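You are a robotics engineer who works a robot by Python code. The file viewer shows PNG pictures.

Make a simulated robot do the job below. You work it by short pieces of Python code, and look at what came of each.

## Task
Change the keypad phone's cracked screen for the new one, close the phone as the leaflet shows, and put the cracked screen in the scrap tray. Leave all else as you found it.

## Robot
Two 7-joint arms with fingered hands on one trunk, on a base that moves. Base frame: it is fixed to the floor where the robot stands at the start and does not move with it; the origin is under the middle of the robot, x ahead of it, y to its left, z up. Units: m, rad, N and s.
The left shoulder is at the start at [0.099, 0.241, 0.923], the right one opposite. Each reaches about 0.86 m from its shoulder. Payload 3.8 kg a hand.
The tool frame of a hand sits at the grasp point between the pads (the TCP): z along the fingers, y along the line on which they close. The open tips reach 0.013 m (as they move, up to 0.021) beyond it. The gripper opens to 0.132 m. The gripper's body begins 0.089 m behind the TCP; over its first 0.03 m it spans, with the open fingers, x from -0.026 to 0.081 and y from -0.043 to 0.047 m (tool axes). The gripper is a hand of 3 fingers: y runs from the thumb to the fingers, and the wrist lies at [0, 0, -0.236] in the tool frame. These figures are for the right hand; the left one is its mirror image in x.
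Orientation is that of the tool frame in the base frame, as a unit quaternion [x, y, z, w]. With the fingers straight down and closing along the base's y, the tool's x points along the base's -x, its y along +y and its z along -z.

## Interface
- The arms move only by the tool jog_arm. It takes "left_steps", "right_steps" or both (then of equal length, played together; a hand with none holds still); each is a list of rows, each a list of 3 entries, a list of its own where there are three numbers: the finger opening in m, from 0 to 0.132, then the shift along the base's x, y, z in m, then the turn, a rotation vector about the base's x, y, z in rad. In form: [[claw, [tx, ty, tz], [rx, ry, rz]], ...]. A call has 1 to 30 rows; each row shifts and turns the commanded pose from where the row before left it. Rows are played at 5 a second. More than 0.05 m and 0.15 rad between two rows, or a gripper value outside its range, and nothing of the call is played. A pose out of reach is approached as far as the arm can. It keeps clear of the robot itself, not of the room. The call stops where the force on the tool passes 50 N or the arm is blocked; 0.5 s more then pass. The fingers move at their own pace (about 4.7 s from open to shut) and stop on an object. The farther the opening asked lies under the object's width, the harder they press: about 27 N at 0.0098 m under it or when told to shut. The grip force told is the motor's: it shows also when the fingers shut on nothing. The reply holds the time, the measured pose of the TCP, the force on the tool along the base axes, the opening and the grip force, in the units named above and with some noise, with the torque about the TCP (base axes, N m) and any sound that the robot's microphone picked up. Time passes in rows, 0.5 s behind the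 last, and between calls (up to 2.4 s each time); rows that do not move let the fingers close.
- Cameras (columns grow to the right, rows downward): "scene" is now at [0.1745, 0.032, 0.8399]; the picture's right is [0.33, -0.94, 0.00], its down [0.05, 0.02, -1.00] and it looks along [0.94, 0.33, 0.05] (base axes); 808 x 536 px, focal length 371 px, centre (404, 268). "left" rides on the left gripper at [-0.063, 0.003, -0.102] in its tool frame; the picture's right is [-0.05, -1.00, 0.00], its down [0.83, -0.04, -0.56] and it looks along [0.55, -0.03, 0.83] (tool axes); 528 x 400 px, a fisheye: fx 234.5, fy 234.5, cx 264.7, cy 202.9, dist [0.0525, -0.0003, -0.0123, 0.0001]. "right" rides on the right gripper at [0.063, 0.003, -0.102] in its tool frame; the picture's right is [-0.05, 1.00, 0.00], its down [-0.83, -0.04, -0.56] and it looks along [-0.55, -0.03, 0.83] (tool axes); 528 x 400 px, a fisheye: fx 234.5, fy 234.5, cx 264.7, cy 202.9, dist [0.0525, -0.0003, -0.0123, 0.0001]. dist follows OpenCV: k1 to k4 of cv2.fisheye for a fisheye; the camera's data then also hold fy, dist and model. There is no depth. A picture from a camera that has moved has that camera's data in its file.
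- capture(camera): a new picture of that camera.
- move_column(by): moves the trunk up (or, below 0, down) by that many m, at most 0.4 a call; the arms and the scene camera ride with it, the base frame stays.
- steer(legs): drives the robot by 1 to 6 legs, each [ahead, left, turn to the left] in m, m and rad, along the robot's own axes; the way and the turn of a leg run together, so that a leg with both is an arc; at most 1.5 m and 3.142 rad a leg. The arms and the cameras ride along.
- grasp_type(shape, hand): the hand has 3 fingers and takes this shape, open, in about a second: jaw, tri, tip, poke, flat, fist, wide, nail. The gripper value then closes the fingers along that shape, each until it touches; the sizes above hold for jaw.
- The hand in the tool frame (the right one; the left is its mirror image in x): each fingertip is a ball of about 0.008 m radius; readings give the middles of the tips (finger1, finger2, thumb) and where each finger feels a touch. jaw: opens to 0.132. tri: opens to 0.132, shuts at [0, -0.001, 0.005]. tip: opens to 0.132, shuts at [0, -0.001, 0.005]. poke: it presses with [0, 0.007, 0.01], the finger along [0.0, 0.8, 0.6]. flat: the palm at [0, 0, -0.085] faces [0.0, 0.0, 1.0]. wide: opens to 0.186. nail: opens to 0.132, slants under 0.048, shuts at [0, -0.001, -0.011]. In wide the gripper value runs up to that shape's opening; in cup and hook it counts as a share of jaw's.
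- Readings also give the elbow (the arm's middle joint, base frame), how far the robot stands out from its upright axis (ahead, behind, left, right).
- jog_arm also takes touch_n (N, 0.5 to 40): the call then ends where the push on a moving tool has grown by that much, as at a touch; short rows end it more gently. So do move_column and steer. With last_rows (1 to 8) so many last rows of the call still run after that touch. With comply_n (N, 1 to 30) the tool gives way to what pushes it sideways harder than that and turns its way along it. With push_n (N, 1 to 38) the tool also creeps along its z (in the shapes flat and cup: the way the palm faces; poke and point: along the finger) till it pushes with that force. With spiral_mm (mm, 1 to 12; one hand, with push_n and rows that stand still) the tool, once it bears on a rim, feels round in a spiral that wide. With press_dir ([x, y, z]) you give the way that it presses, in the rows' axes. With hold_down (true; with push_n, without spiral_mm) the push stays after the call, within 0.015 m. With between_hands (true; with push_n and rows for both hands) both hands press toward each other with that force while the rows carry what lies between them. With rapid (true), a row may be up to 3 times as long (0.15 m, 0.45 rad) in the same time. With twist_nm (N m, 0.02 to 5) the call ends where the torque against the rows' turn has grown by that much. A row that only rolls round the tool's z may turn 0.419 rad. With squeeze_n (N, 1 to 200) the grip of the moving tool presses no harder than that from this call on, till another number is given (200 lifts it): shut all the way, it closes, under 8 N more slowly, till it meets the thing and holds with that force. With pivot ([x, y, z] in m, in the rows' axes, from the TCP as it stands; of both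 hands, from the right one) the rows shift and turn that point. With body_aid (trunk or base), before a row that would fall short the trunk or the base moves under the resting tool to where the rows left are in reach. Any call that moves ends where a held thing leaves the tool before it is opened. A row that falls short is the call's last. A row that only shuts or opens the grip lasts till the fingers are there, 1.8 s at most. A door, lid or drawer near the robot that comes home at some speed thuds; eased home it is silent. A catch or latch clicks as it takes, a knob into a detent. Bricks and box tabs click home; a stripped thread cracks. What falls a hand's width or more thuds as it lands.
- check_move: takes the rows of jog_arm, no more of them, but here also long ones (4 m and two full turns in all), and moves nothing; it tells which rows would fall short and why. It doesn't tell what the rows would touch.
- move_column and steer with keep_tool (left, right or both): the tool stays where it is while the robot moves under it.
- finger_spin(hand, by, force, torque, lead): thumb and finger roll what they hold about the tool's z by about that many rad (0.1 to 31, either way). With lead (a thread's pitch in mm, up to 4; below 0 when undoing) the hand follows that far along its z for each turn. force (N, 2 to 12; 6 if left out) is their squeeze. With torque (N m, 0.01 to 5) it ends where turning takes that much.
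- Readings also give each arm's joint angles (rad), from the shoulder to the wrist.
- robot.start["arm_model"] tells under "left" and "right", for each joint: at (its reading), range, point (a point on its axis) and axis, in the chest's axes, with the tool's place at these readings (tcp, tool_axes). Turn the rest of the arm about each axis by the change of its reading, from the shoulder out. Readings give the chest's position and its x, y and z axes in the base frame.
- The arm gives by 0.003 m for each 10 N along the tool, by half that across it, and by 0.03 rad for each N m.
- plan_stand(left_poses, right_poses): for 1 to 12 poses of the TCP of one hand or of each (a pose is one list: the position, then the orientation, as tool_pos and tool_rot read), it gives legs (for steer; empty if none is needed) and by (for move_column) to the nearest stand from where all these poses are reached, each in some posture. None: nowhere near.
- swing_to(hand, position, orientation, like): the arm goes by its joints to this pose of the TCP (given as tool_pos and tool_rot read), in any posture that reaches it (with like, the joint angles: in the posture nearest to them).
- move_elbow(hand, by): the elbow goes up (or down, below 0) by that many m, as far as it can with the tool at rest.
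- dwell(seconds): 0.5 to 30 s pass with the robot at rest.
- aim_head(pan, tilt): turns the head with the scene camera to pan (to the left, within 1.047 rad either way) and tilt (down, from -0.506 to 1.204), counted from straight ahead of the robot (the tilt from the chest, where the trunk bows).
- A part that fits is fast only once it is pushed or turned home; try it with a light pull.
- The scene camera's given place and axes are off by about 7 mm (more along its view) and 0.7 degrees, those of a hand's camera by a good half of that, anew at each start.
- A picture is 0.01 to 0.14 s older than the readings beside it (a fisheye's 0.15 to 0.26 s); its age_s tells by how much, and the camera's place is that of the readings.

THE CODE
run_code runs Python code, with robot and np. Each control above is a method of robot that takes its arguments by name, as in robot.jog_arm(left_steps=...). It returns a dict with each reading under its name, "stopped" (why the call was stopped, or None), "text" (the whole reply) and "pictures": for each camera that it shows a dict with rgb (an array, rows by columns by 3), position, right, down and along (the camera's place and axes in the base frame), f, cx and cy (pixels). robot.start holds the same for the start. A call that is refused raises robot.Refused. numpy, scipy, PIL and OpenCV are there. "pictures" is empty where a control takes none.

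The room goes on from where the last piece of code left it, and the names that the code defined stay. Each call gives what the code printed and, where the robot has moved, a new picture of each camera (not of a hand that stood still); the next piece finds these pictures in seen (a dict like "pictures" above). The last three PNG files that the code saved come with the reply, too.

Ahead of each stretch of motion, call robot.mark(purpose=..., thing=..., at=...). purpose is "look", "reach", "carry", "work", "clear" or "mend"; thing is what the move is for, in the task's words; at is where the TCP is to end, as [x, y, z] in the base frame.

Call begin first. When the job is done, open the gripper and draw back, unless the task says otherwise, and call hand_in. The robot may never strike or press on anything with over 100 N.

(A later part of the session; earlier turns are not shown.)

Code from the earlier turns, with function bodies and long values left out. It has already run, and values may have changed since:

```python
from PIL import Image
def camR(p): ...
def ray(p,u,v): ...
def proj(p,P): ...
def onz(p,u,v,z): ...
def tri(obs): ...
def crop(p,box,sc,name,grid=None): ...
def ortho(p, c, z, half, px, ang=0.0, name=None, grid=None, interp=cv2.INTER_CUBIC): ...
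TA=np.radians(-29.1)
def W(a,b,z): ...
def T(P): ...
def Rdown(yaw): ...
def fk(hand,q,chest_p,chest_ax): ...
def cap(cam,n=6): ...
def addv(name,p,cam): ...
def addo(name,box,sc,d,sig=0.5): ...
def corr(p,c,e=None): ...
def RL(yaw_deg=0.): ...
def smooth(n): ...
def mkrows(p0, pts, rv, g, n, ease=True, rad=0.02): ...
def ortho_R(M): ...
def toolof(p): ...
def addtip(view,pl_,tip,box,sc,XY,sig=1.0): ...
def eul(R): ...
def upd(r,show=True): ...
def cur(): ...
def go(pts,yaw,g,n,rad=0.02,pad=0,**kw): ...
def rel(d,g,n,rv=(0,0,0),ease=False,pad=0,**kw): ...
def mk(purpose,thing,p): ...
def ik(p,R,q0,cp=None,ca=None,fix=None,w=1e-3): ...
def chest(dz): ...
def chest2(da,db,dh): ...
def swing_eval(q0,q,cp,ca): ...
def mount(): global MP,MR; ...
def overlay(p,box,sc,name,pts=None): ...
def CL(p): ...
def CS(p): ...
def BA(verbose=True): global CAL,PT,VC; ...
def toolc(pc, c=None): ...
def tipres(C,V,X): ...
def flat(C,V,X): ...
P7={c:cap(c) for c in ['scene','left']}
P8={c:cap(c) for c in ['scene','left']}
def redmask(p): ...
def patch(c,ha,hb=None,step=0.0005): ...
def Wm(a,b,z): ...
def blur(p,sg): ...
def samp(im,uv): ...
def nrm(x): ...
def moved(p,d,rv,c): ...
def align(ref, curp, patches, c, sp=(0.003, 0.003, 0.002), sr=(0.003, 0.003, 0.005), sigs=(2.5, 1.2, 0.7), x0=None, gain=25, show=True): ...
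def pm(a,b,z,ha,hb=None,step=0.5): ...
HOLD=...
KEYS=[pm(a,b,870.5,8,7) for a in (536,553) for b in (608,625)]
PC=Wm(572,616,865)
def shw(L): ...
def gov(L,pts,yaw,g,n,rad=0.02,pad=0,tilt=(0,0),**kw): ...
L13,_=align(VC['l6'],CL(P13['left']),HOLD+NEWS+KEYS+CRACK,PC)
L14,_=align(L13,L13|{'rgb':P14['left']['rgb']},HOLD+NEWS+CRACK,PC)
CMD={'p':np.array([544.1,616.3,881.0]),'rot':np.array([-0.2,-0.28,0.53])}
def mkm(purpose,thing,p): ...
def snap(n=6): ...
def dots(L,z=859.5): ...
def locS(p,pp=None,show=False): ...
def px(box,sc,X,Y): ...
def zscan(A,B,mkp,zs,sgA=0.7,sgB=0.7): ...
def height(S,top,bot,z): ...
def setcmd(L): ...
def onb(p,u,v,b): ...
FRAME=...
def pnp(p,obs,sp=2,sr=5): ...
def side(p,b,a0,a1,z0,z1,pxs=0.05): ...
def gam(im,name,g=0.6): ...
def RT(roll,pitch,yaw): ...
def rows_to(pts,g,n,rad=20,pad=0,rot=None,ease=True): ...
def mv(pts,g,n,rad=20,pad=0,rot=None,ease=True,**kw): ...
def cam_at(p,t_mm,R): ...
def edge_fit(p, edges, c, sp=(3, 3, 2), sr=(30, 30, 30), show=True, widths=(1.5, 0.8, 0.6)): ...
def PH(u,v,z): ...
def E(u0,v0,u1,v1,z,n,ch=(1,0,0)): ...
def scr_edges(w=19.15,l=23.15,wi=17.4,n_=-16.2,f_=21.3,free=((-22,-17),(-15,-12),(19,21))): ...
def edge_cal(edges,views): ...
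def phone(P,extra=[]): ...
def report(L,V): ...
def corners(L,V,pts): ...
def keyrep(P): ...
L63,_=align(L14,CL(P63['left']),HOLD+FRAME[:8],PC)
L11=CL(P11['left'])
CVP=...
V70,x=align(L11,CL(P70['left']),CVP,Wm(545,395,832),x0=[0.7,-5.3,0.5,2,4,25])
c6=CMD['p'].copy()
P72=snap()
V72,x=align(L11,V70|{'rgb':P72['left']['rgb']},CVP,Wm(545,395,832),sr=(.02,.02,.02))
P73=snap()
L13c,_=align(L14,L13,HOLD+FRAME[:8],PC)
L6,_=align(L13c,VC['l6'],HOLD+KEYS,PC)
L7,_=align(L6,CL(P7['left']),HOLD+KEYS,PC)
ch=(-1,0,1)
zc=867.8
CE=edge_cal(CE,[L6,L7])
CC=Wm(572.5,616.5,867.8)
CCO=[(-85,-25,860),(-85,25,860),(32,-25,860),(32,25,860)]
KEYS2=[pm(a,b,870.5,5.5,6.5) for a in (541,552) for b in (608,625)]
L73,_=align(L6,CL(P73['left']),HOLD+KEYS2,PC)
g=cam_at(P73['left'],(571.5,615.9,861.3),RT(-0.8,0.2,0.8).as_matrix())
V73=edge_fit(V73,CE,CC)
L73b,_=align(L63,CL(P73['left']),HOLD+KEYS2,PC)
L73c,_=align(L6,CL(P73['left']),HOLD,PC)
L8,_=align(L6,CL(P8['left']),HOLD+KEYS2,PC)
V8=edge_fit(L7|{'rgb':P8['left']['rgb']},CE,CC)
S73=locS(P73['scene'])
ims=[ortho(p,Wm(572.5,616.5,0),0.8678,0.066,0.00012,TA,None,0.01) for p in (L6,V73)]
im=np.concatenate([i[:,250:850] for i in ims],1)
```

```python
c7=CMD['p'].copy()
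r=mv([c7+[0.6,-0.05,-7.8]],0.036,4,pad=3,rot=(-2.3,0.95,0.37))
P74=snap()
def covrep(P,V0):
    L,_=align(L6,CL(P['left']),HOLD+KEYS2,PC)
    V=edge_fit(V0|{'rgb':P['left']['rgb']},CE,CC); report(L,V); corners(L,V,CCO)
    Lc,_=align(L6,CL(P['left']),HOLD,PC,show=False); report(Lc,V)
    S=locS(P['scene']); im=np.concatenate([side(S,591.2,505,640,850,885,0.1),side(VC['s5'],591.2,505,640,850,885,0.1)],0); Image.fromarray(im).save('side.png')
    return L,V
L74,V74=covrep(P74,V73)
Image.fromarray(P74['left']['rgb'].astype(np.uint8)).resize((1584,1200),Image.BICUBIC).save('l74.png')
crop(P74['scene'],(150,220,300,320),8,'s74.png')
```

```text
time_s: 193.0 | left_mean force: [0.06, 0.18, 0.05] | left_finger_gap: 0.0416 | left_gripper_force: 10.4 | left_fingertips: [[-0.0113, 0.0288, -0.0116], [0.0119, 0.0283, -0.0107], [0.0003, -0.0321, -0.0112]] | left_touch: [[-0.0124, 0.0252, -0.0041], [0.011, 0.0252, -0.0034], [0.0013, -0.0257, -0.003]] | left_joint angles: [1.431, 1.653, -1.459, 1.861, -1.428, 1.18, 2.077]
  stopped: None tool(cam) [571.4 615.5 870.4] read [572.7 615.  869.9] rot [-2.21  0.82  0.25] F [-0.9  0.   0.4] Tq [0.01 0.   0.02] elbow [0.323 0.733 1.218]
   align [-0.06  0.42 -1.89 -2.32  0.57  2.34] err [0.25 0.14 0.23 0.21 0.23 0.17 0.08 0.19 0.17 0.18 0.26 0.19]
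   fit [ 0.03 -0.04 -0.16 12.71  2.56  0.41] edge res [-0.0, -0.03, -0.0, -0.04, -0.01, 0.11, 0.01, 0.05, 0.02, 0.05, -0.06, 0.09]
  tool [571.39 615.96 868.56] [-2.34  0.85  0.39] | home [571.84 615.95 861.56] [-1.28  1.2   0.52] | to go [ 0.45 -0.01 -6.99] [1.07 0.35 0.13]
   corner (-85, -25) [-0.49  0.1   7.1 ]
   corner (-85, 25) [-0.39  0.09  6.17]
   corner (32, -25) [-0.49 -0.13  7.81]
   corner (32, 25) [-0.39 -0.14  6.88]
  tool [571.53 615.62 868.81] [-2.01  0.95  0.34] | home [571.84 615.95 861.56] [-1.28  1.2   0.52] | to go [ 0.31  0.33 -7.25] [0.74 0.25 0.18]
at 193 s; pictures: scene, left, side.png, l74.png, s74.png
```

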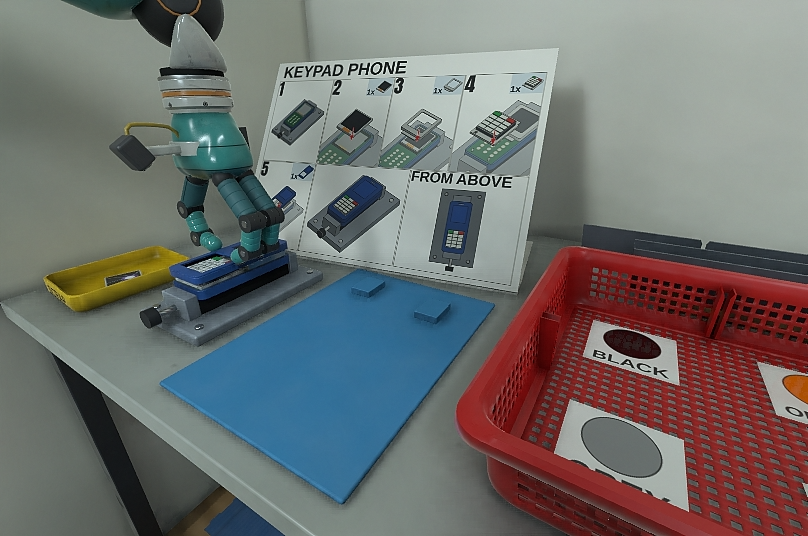

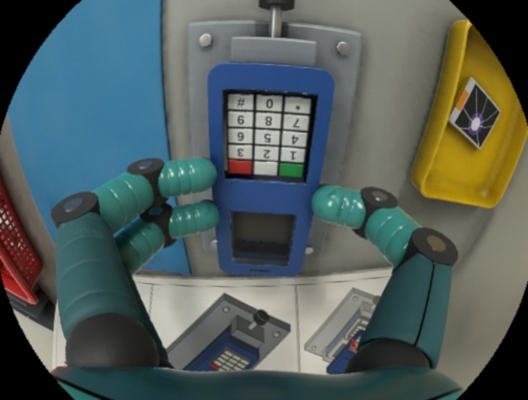

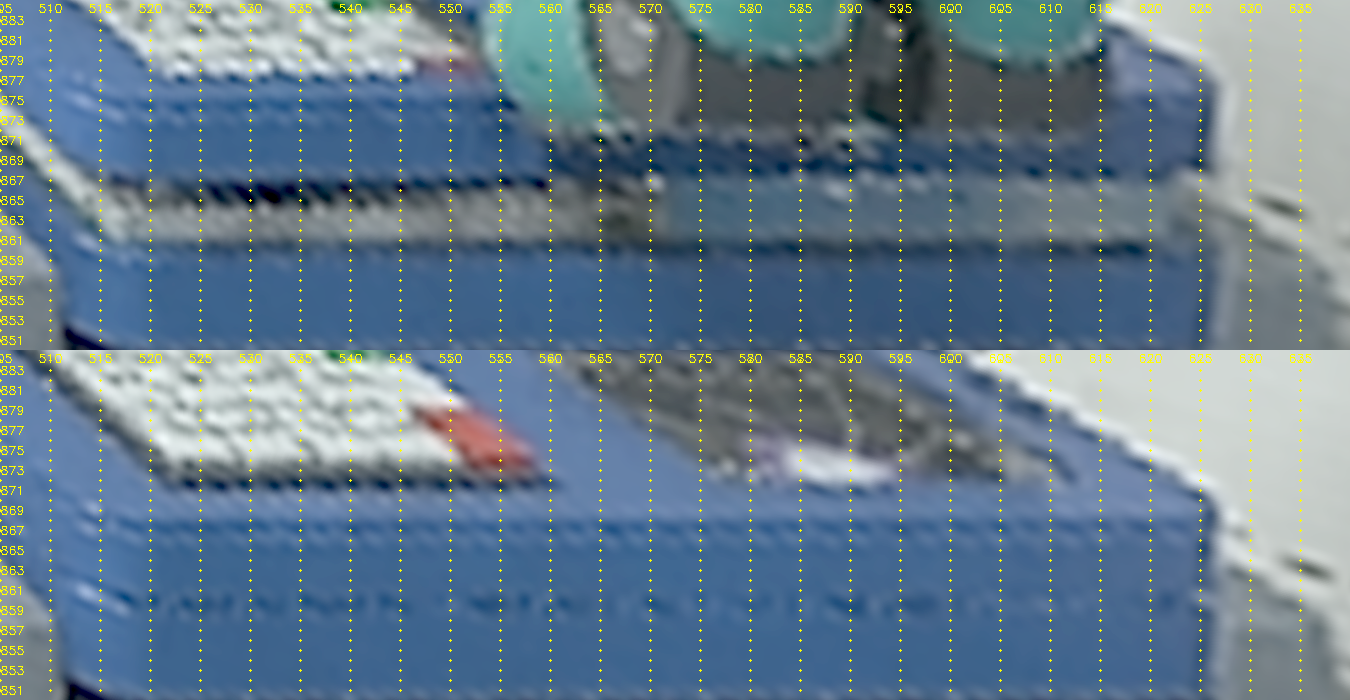

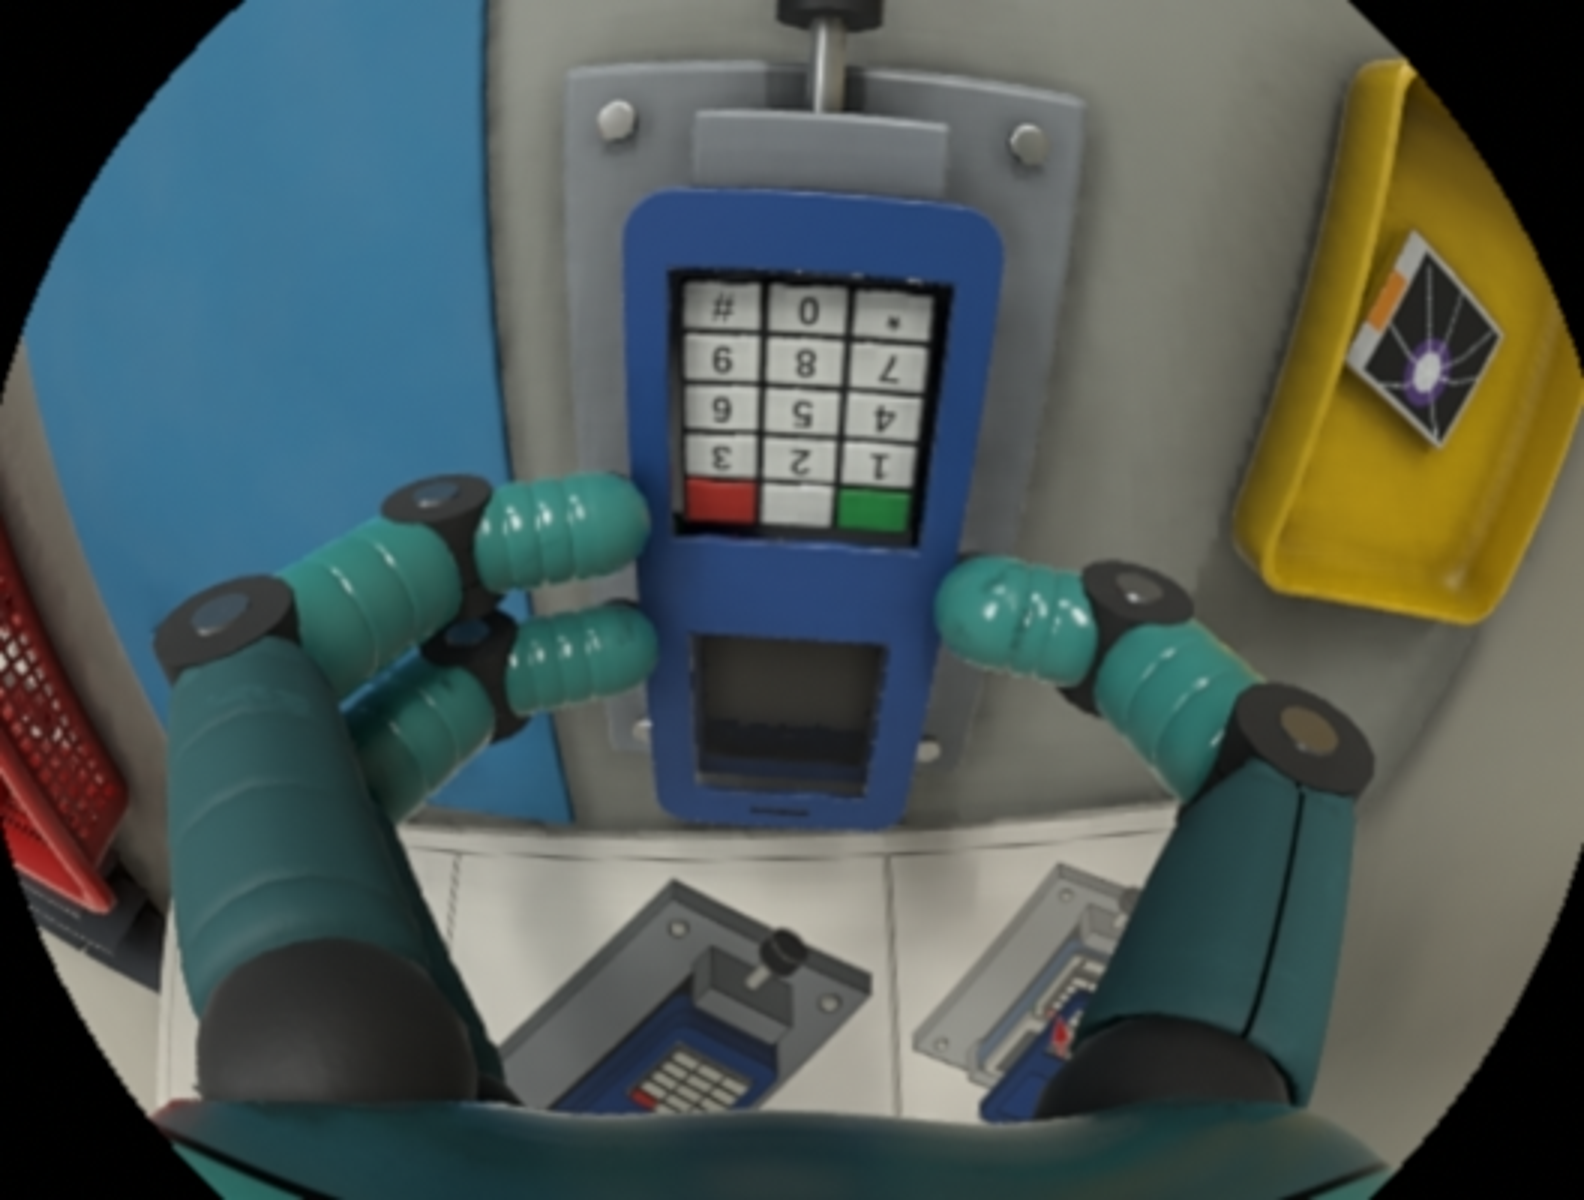

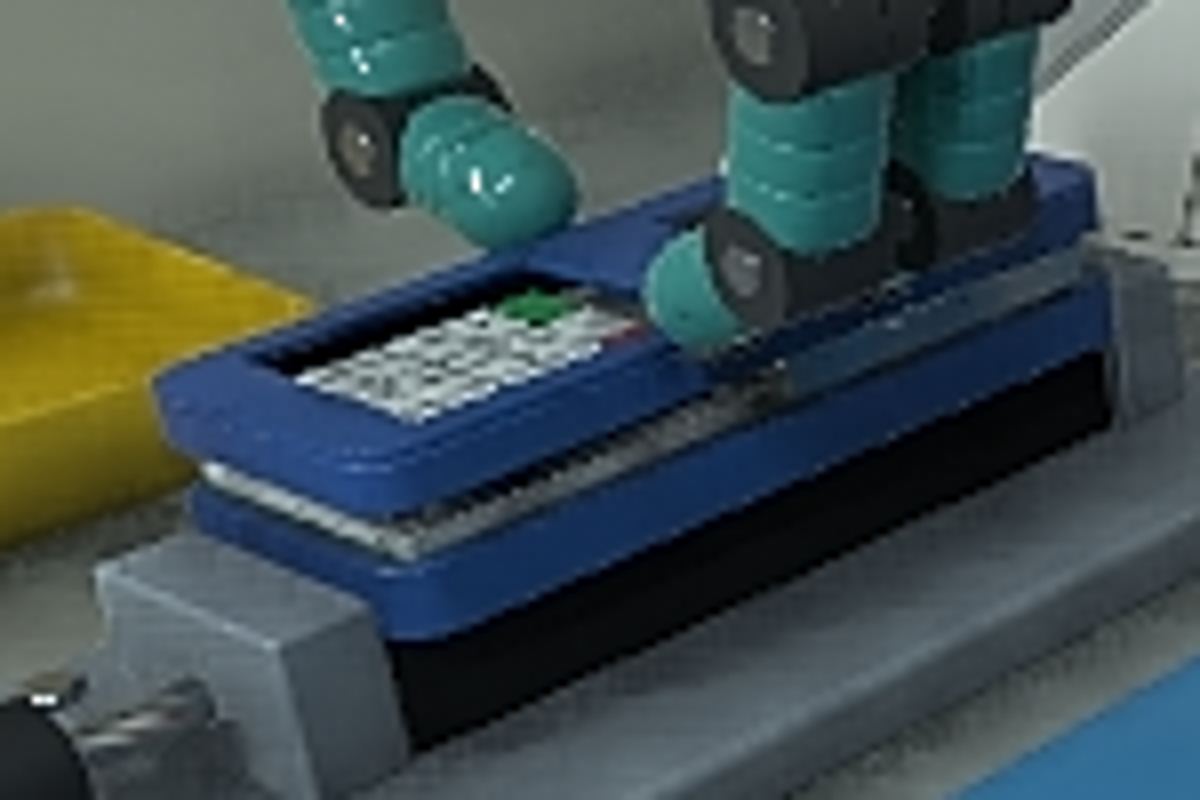

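```python
c8=CMD['p'].copy()
r=mv([c8+[0.25,0.15,-1.0],c8+[0.25,0.15,-7.3]],0.036,7,rad=0.7,pad=3,rot=(-1.65,1.15,0.5),touch_n=4)
P75=snap()
L75,V75=covrep(P75,V74)
Image.fromarray(P75['left']['rgb'].astype(np.uint8)).resize((1584,1200),Image.BICUBIC).save('l75.png')
crop(P75['scene'],(150,220,300,320),8,'s75.png')
```

```text
time_s: 195.2 | left_mean force: [-0.19, -0.12, 2.16] | left_finger_gap: 0.0415 | left_gripper_force: 10.3 | left_fingertips: [[-0.0113, 0.0288, -0.0116], [0.0119, 0.0283, -0.0107], [0.0005, -0.032, -0.013]] | left_touch: [[-0.0119, 0.0248, -0.004], [0.0109, 0.0247, -0.0032], [0.0012, -0.0265, -0.0039]] | left_joint angles: [1.426, 1.635, -1.463, 1.852, -1.447, 1.183, 2.089]
  stopped: None tool(cam) [572.9 616.3 863.9] read [572.6 616.4 863.5] rot [-1.33  1.24  0.37] F [ 0.3 -1.   2.8] Tq [-0.05  0.01  0.  ] elbow [0.328 0.733 1.21 ]
   align [-0.86  0.12 -1.77 -2.55  0.23  0.55] err [0.24 0.16 0.18 0.28 0.16 0.1  0.11 0.1  0.22 0.15 0.16 0.15]
   fit [  0.09   0.13  -0.16 -15.06   3.26  -0.44] edge res [0.01, -0.05, 0.0, -0.0, 0.04, -0.0, -0.01, -0.02, -0.05, -0.01, -0.08, -0.11]
  tool [572.07 616.41 862.13] [-1.48  1.25  0.4 ] | home [571.91 615.98 861.42] [-2.14  1.39  0.49] | to go [-0.16 -0.43 -0.72] [-0.66  0.14  0.08]
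   corner (-85, -25) [0.12 0.54 0.29]
   corner (-85, 25) [0.2  0.53 0.86]
   corner (32, -25) [0.12 0.36 0.59]
   corner (32, 25) [0.2  0.35 1.16]
  tool [572.19 616.31 862.46] [-1.26  1.35  0.39] | home [571.91 615.98 861.42] [-2.14  1.39  0.49] | to go [-0.28 -0.33 -1.04] [-0.88  0.04  0.09]
at 195 s; pictures: scene, left, side.png, l75.png, s75.png
```

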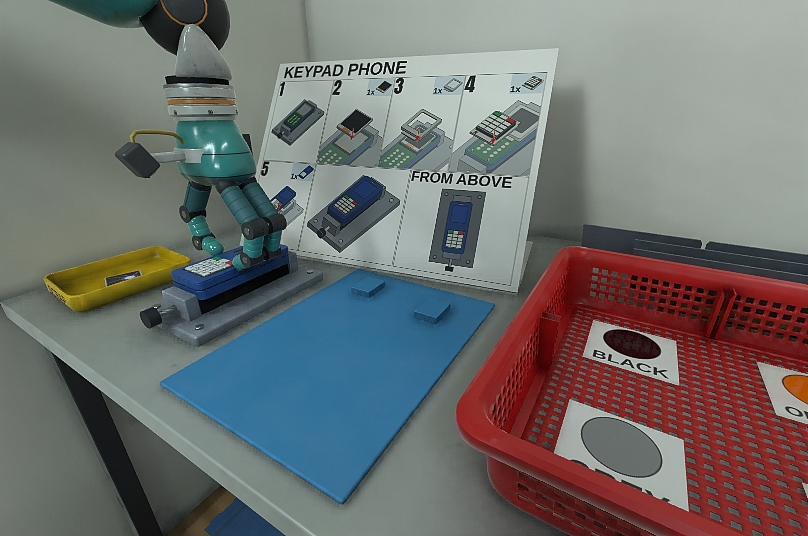

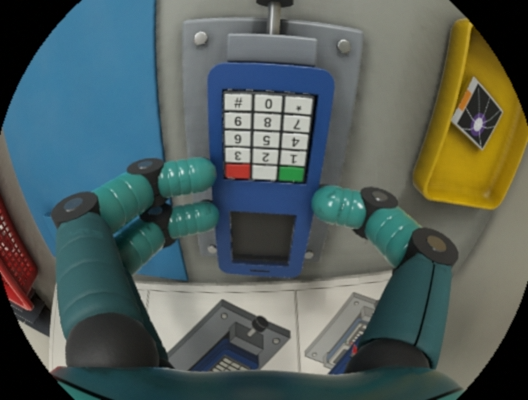

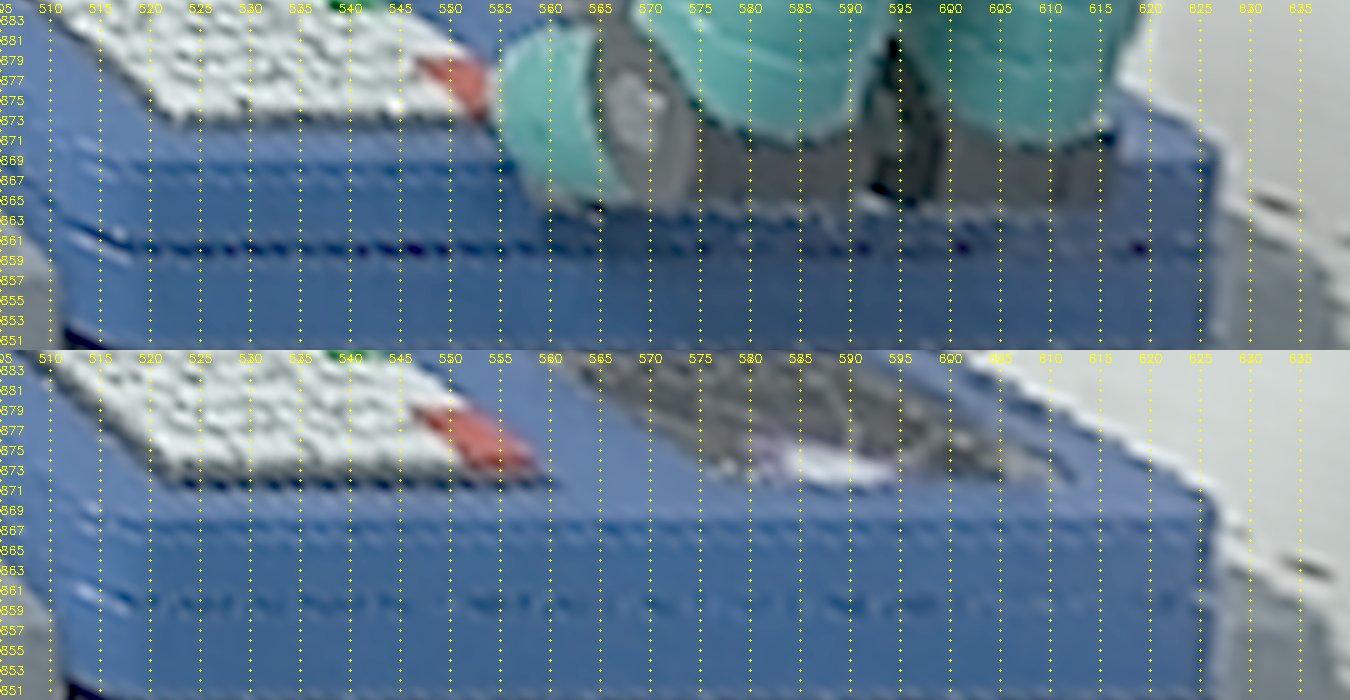

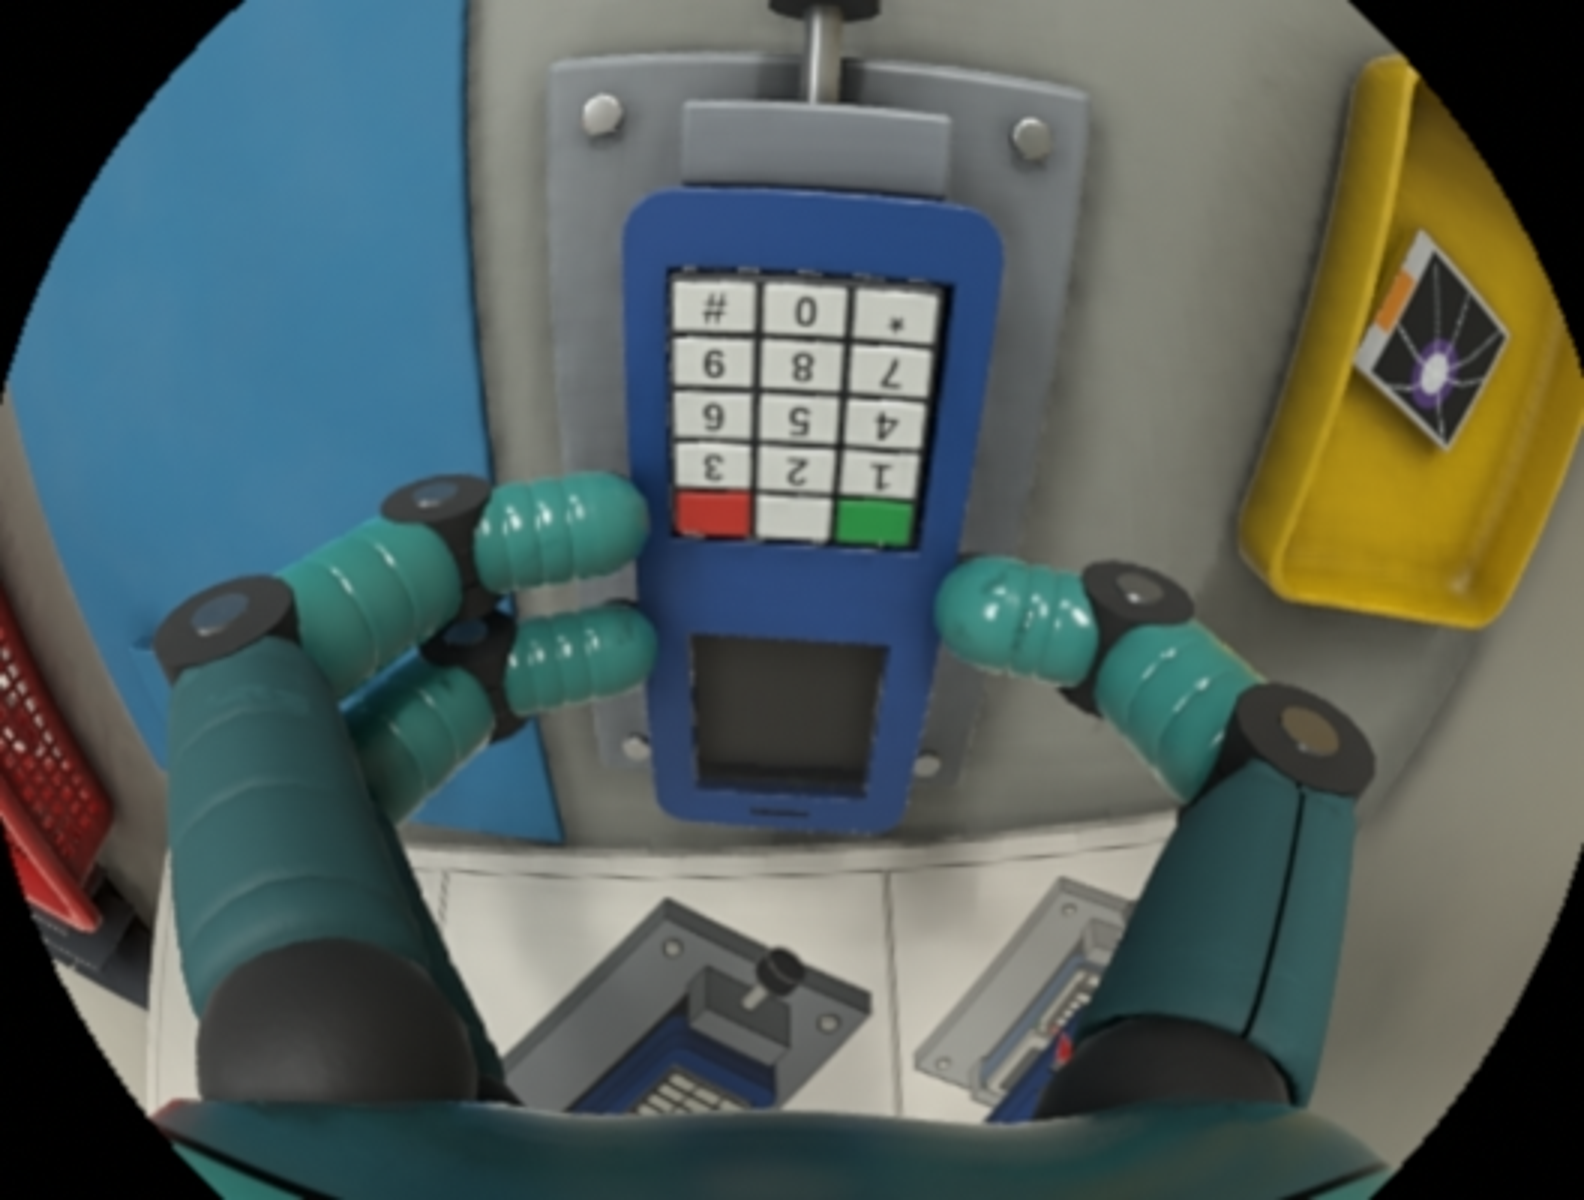

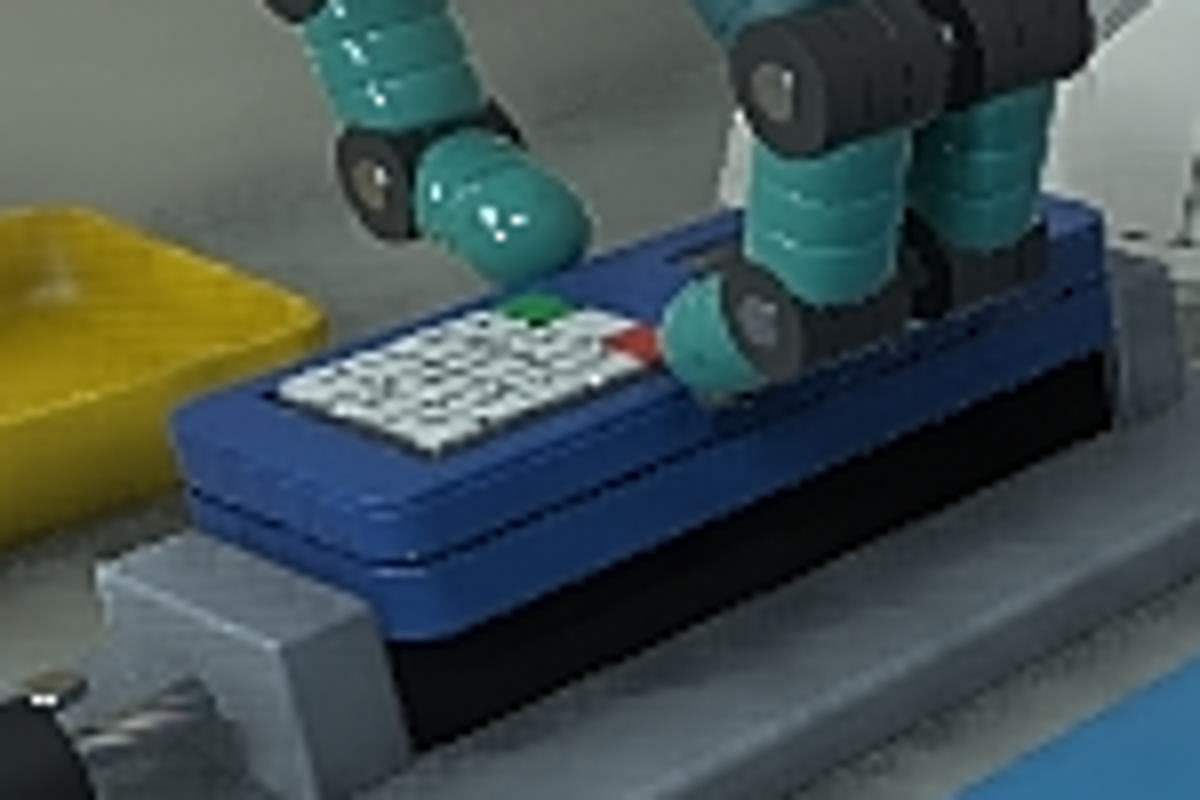

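```python
c9=CMD['p'].copy()
mkm('work','front cover',c9+[-0.15,-0.4,-3.5])
r=mv([c9+[-0.15,-0.4,-0.4],c9+[-0.15,-0.4,-3.5]],0.036,5,rad=0.3,pad=3)
P76=snap()
L76,V76=covrep(P76,V75)
crop(P76['scene'],(150,220,300,320),8,'s76.png')
```

```text
time_s: 196.9 | left_mean force: [-0.58, 0.51, 6.83] | left_finger_gap: 0.0423 | left_gripper_force: 10.4 | left_fingertips: [[-0.0113, 0.0288, -0.0116], [0.0119, 0.0283, -0.0107], [0.0005, -0.032, -0.013]] | left_touch: [[-0.011, 0.0254, -0.0037], [0.0105, 0.0254, -0.0034], [0.001, -0.0262, -0.0037]] | left_joint angles: [1.422, 1.634, -1.463, 1.852, -1.447, 1.178, 2.091] | heard: snap
  stopped: None tool(cam) [573.1 615.2 862. ] read [572.8 615.1 863. ] rot [-1.38  1.25  0.33] F [-0.4  0.3  6.3] Tq [-0.08  0.02  0.  ] elbow [0.323 0.736 1.213]
   align [-1.4   0.5  -1.19 -2.43  0.9   2.18] err [0.25 0.12 0.13 0.21 0.16 0.16 0.09 0.1  0.18 0.19 0.2  0.17]
   fit [-0.07 -0.44 -0.37  6.94 -2.51  0.28] edge res [-0.01, 0.04, 0.01, 0.05, 0.02, -0.01, -0.04, 0.03, 0.04, 0.01, 0.06, 0.02]
  tool [571.69 615.71 860.8 ] [-1.52  1.3   0.45] | home [571.86 615.59 861.04] [-1.74  1.25  0.51] | to go [ 0.17 -0.12  0.24] [-0.22 -0.05  0.05]
   corner (-85, -25) [-0.2   0.18 -0.28]
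   corner (-85, 25) [-0.15  0.18 -0.09]
   corner (32, -25) [-0.2   0.06 -0.39]
   corner (32, 25) [-0.15  0.06 -0.2 ]
  tool [571.85 615.54 861.08] [-1.27  1.43  0.41] | home [571.86 615.59 861.04] [-1.74  1.25  0.51] | to go [ 0.01  0.05 -0.04] [-0.47 -0.18  0.1 ]
at 197 s; pictures: scene, side.png, s76.png
```

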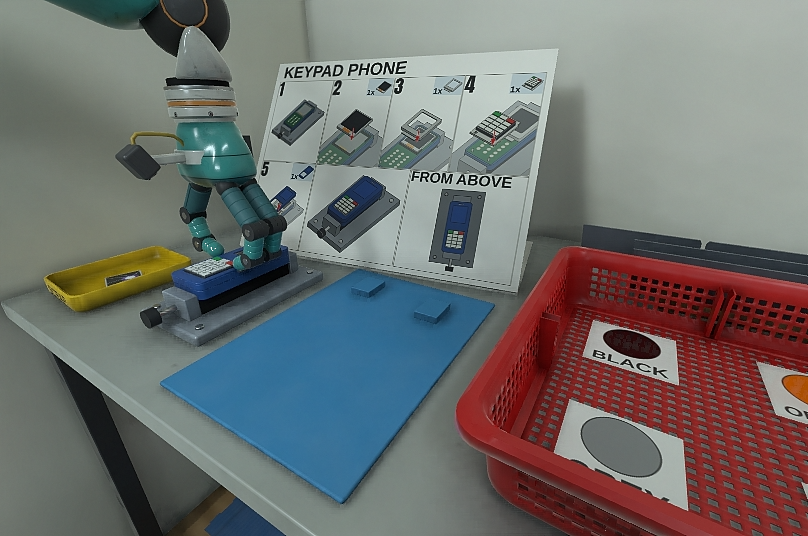

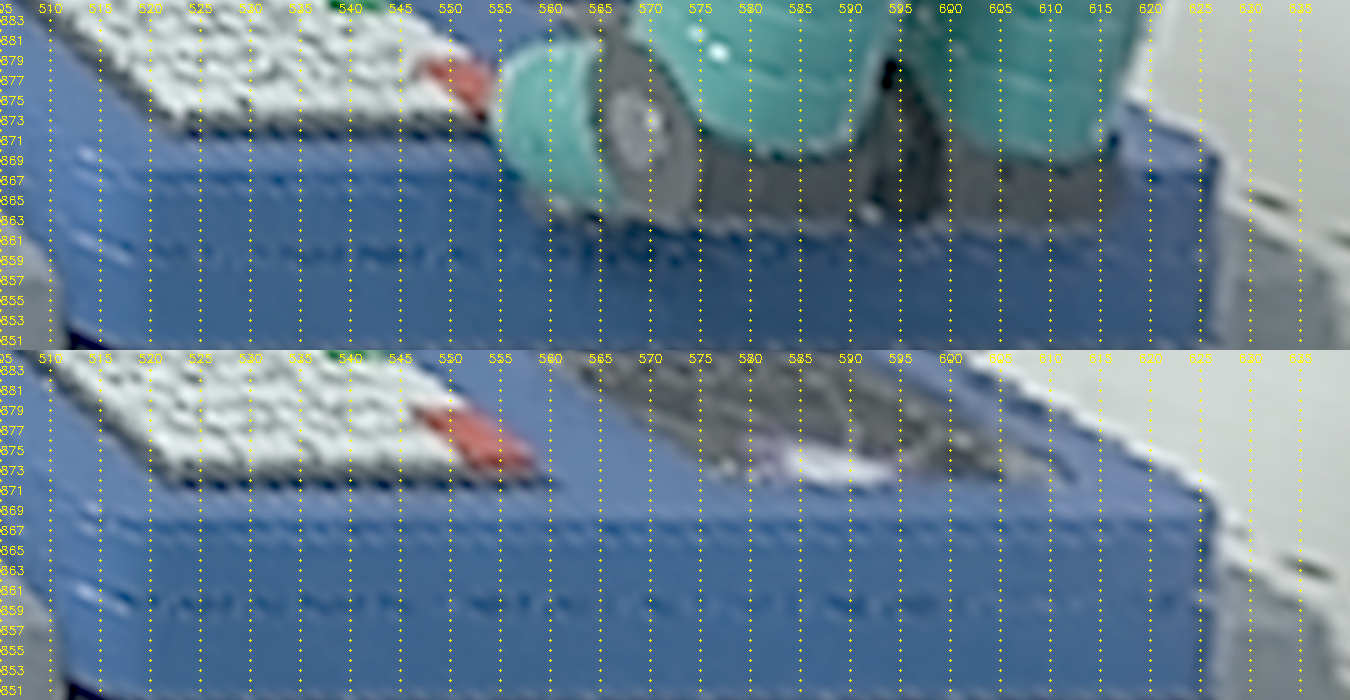

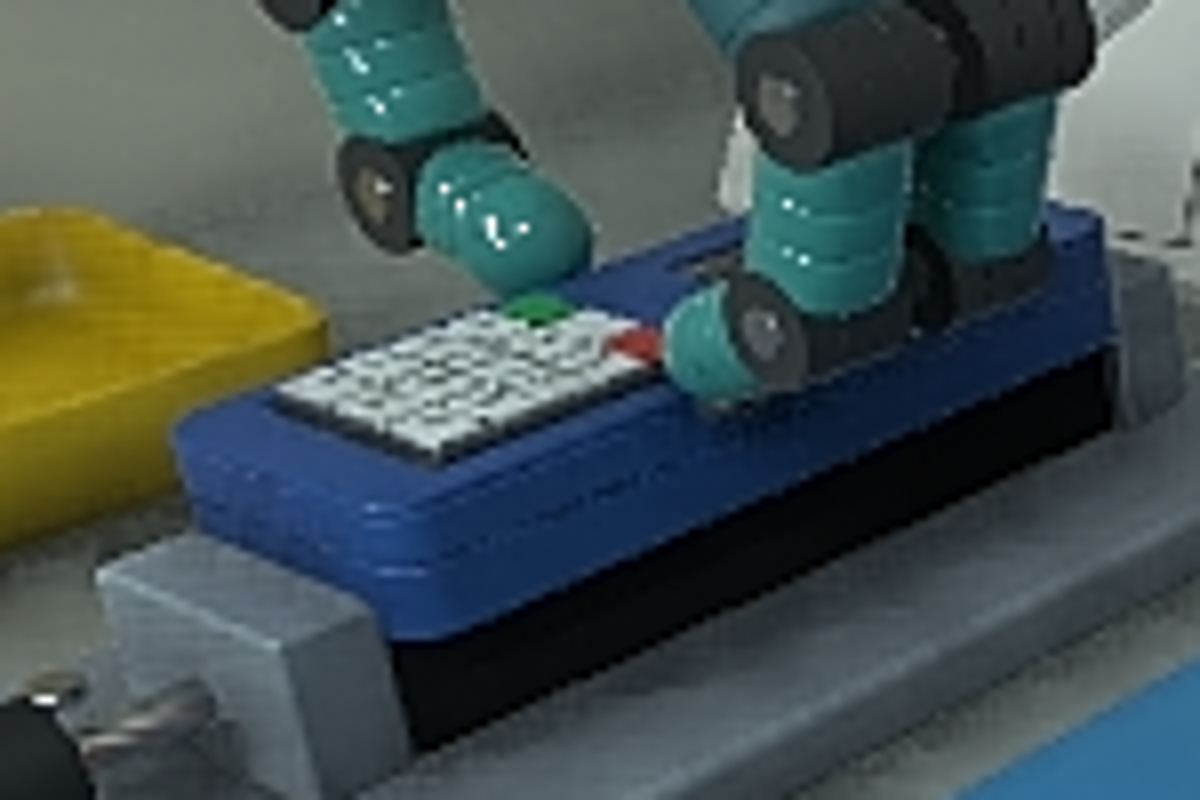

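```python
c10=CMD['p'].copy()
mkm('work','front cover',c10+[0,0,3.7])
r=mv([c10+[0,0,3.7]],0.036,4,pad=3)
P77=snap()
L77,V77=covrep(P77,V76)
```

```text
time_s: 198.4 | left_mean force: [-0.27, -0.27, 0.17] | left_finger_gap: 0.0457 | left_gripper_force: 10.0 | left_fingertips: [[-0.0113, 0.0288, -0.0116], [0.0119, 0.0283, -0.0107], [0.0005, -0.032, -0.013]] | left_touch: [[-0.012, 0.0245, -0.0039], [0.0111, 0.0249, -0.003], [0.0002, -0.0256, -0.003]] | left_joint angles: [1.422, 1.634, -1.463, 1.854, -1.449, 1.182, 2.093]
  stopped: None tool(cam) [573.1 615.2 862.2] read [572.8 615.1 863.2] rot [-1.35  1.33  0.33] F [ 0.5 -0.2 -0.1] Tq [-0.03 -0.01 -0.01] elbow [0.323 0.736 1.213]
   align [-1.42  0.49 -1.14 -2.26  0.3   2.25] err [0.22 0.13 0.13 0.2  0.17 0.19 0.08 0.1  0.18 0.22 0.2  0.18]
   fit [-0.01  0.    0.24  0.22  2.69  0.16] edge res [-0.01, -0.01, -0.01, -0.0, 0.02, 0.01, -0.04, 0.01, -0.05, 0.06, 0.03, 0.04]
  tool [571.67 615.71 861.06] [-1.48  1.34  0.45] | home [571.84 615.6  861.28] [-1.73  1.4   0.52] | to go [ 0.17 -0.11  0.22] [-0.24  0.06  0.06]
   corner (-85, -25) [-0.19  0.19 -0.38]
   corner (-85, 25) [-0.14  0.19 -0.17]
   corner (32, -25) [-0.19  0.05 -0.26]
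   corner (32, 25) [-0.14  0.05 -0.04]
  tool [571.81 615.54 861.29] [-1.25  1.46  0.42] | home [571.84 615.6  861.28] [-1.73  1.4   0.52] | to go [ 0.02  0.05 -0.01] [-0.48 -0.06  0.1 ]
at 198 s; pictures: scene, left, side.png
```

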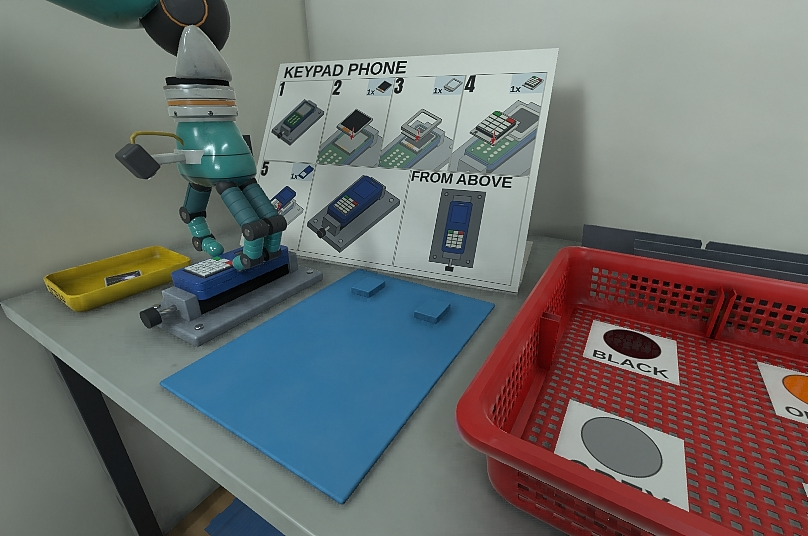

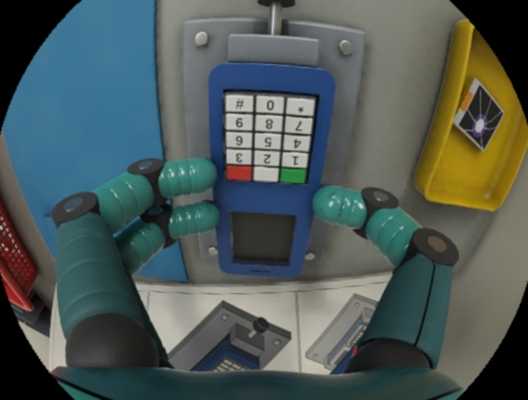

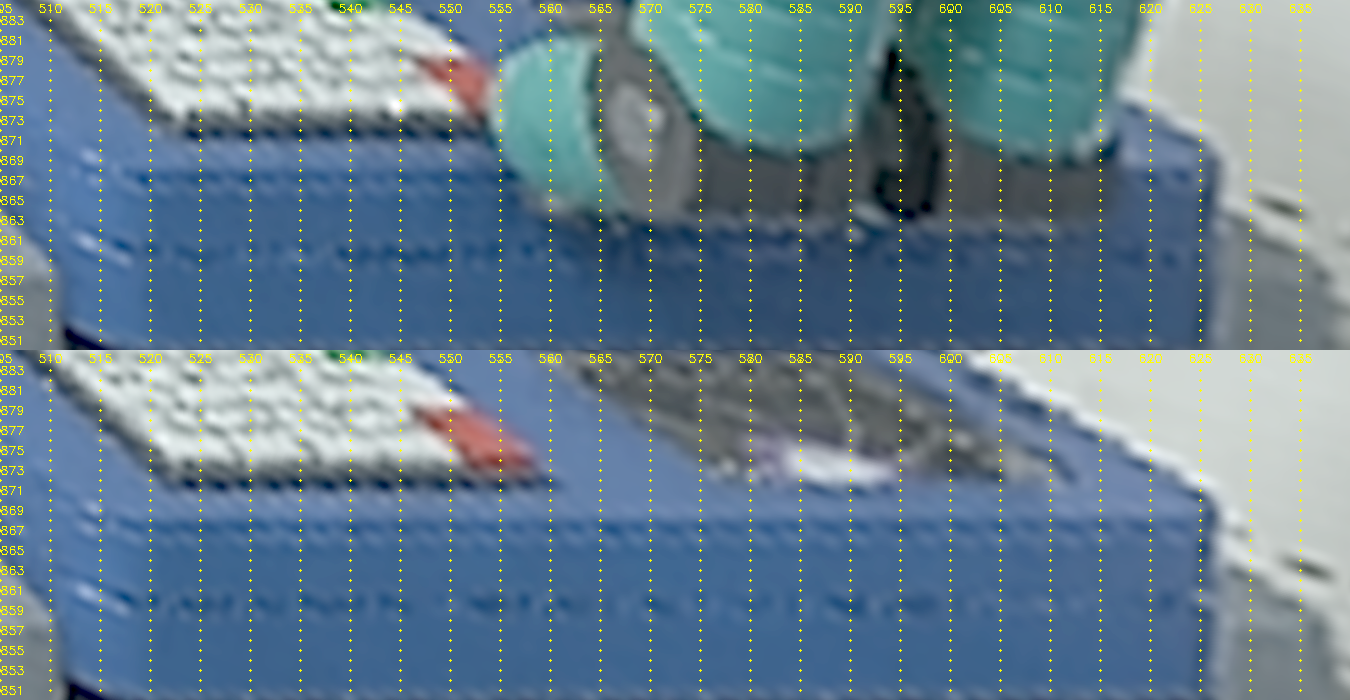

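```python
r=mv([c10+[0,0,4.6]],0.036,1,pad=4)
P78=snap()
L78,V78=covrep(P78,V77)
```

```text
time_s: 199.6 | left_mean force: [0.07, -0.21, -2.55] | left_finger_gap: 0.0456 | left_gripper_force: 9.7 | left_fingertips: [[-0.0113, 0.0288, -0.0116], [0.0119, 0.0283, -0.0107], [0.0005, -0.032, -0.013]] | left_touch: [[-0.012, 0.0247, -0.0039], [0.0102, 0.0248, -0.0033], [0.0004, -0.0262, -0.002]] | left_joint angles: [1.422, 1.634, -1.461, 1.854, -1.447, 1.183, 2.093]
  stopped: None tool(cam) [572.9 615.9 863.7] read [572.8 615.1 863.5] rot [-1.33  1.36  0.28] F [-0.5 -0.4 -1.8] Tq [-0.05  0.03  0.02] elbow [0.323 0.736 1.213]
   align [-1.2  -0.18 -2.32 -2.42 -0.48  2.62] err [0.19 0.13 0.14 0.18 0.17 0.19 0.08 0.1  0.2  0.18 0.24 0.17]
   fit [ 0.02  0.04  0.16 -0.22  0.53 -0.31] edge res [0.0, 0.0, 0.0, 0.0, -0.01, 0.01, -0.0, 0.04, -0.0, 0.05, 0.05, 0.05]
  tool [571.66 615.74 861.35] [-1.47  1.33  0.43] | home [571.85 615.63 861.44] [-1.74  1.43  0.5 ] | to go [ 0.19 -0.11  0.09] [-0.27  0.1   0.07]
   corner (-85, -25) [-0.22  0.18 -0.3 ]
   corner (-85, 25) [-0.16  0.18 -0.07]
   corner (32, -25) [-0.22  0.04 -0.09]
   corner (32, 25) [-0.16  0.04  0.14]
  tool [571.77 615.55 861.57] [-1.25  1.41  0.39] | home [571.85 615.63 861.44] [-1.74  1.43  0.5 ] | to go [ 0.08  0.08 -0.13] [-0.49  0.02  0.11]
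at 200 s; pictures: scene, side.png
```

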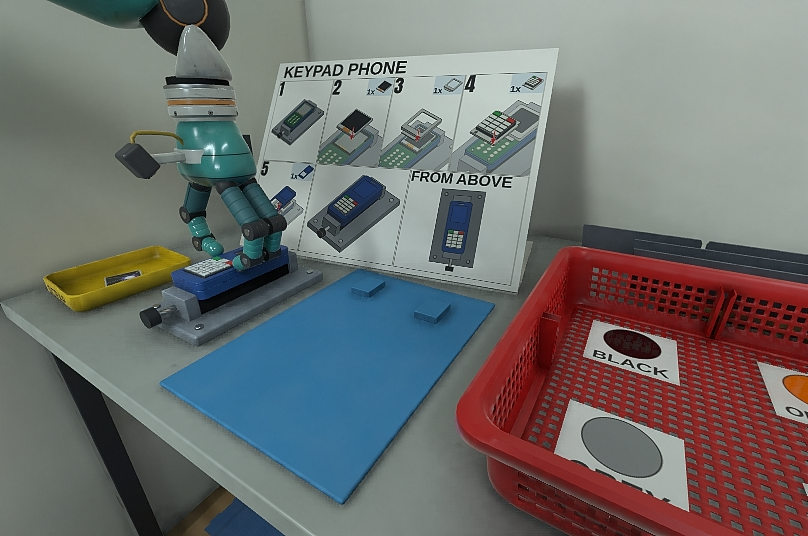

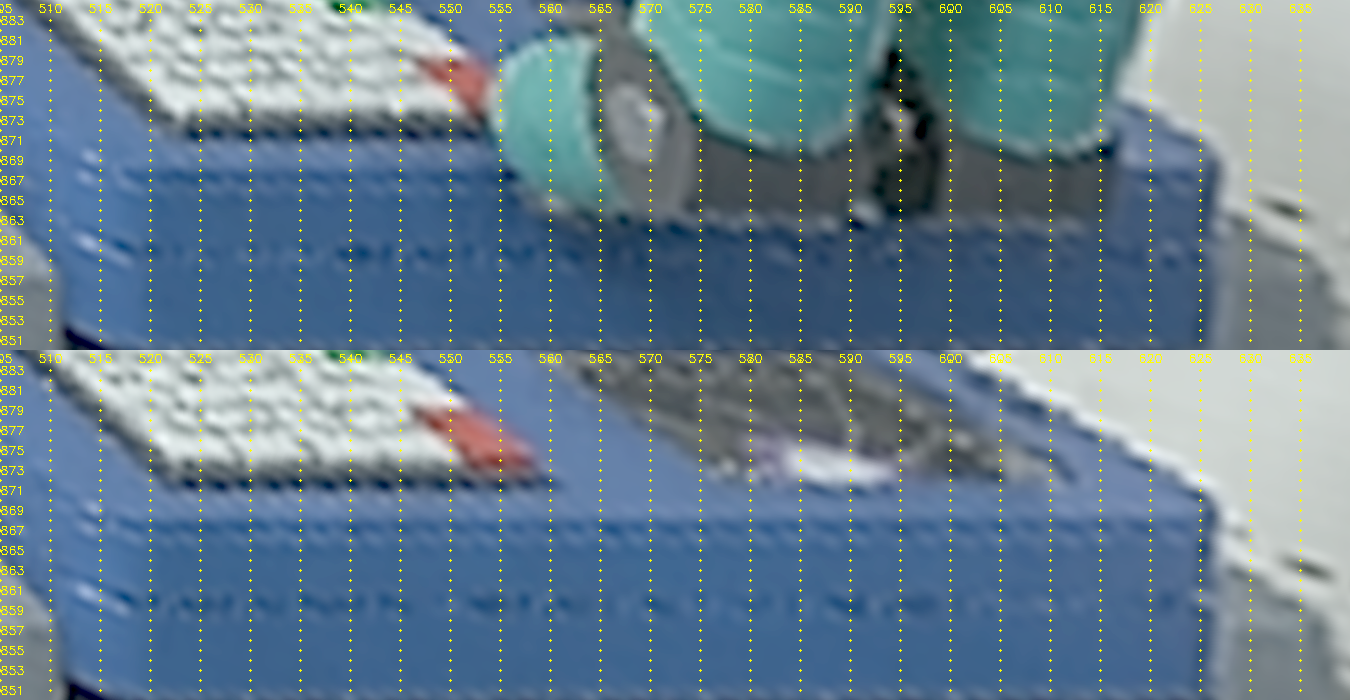

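```python
END=(520,590,985)
mkm('clear','front cover',END)
rows=[[0.049,Wm(0,0.3,-0.9).tolist(),[0,0,0]],[0.049,Wm(0,0.7,0).tolist(),[0,0,0]]]+[[0.049,[0,0,0],[0,0,0]]]*2
r=upd(robot.jog_arm(left_steps=rows)); CMD['p']=CMD['p']+[0,1.0,-0.9]
free = r['left_gripper_force']<1.0 and 'left_touch' not in r['text'] and 'heard' not in r['text']
print('free',free)
if free:
    c11=CMD['p'].copy()
    rr,R1=rows_to([c11+[0,0,60],END],0.049,14,rad=30,pad=2,rot=(0,0,0.5))
    zz=0
    for row in rr:
        if zz>0.030: row[0]=0.09
        zz+=row[1][2]
    r=upd(robot.jog_arm(left_steps=rr)); CMD['p']=np.array(END,float); CMD['R']=R1
P79=snap()
crop(P79['scene'],(150,220,300,320),8,'s79.png')
Image.fromarray(P79['left']['rgb'].astype(np.uint8)).resize((1584,1200),Image.BICUBIC).save('l79.png')
```

```text
time_s: 200.8 | left_mean force: [-0.04, -0.26, -0.25] | left_finger_gap: 0.049 | left_gripper_force: 0.1 | left_fingertips: [[-0.012, 0.0326, -0.0093], [0.0118, 0.0323, -0.012], [0.0004, -0.0331, -0.0109]] | left_joint angles: [1.422, 1.635, -1.461, 1.854, -1.449, 1.182, 2.091]
  stopped: None tool(cam) [572.2 616.8 862.3] read [572.7 616.3 863.6] rot [-1.31  1.23  0.3 ] F [0.8 0.4 0.1] Tq [ 0.02  0.03 -0.02] elbow [0.325 0.733 1.212]
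free True
time_s: 204.1 | left_mean force: [0.28, -0.02, 0.09] | left_finger_gap: 0.0882 | left_gripper_force: 0.1 | left_fingertips: [[-0.0121, 0.0525, 0.0051], [0.0117, 0.0525, 0.0051], [-0.0003, -0.0539, 0.0045]] | left_joint angles: [1.58, 1.854, -1.29, 2.129, -1.325, 1.431, 2.217]
  stopped: None tool(cam) [520.2 590.1 985.4] read [521.9 589.8 985.7] rot [ 0.2  -0.25  0.48] F [0.3 0.1 0.2] Tq [ 0.01  0.02 -0.01] elbow [0.265 0.742 1.256]
at 204 s; pictures: scene, left, s79.png, l79.png
```

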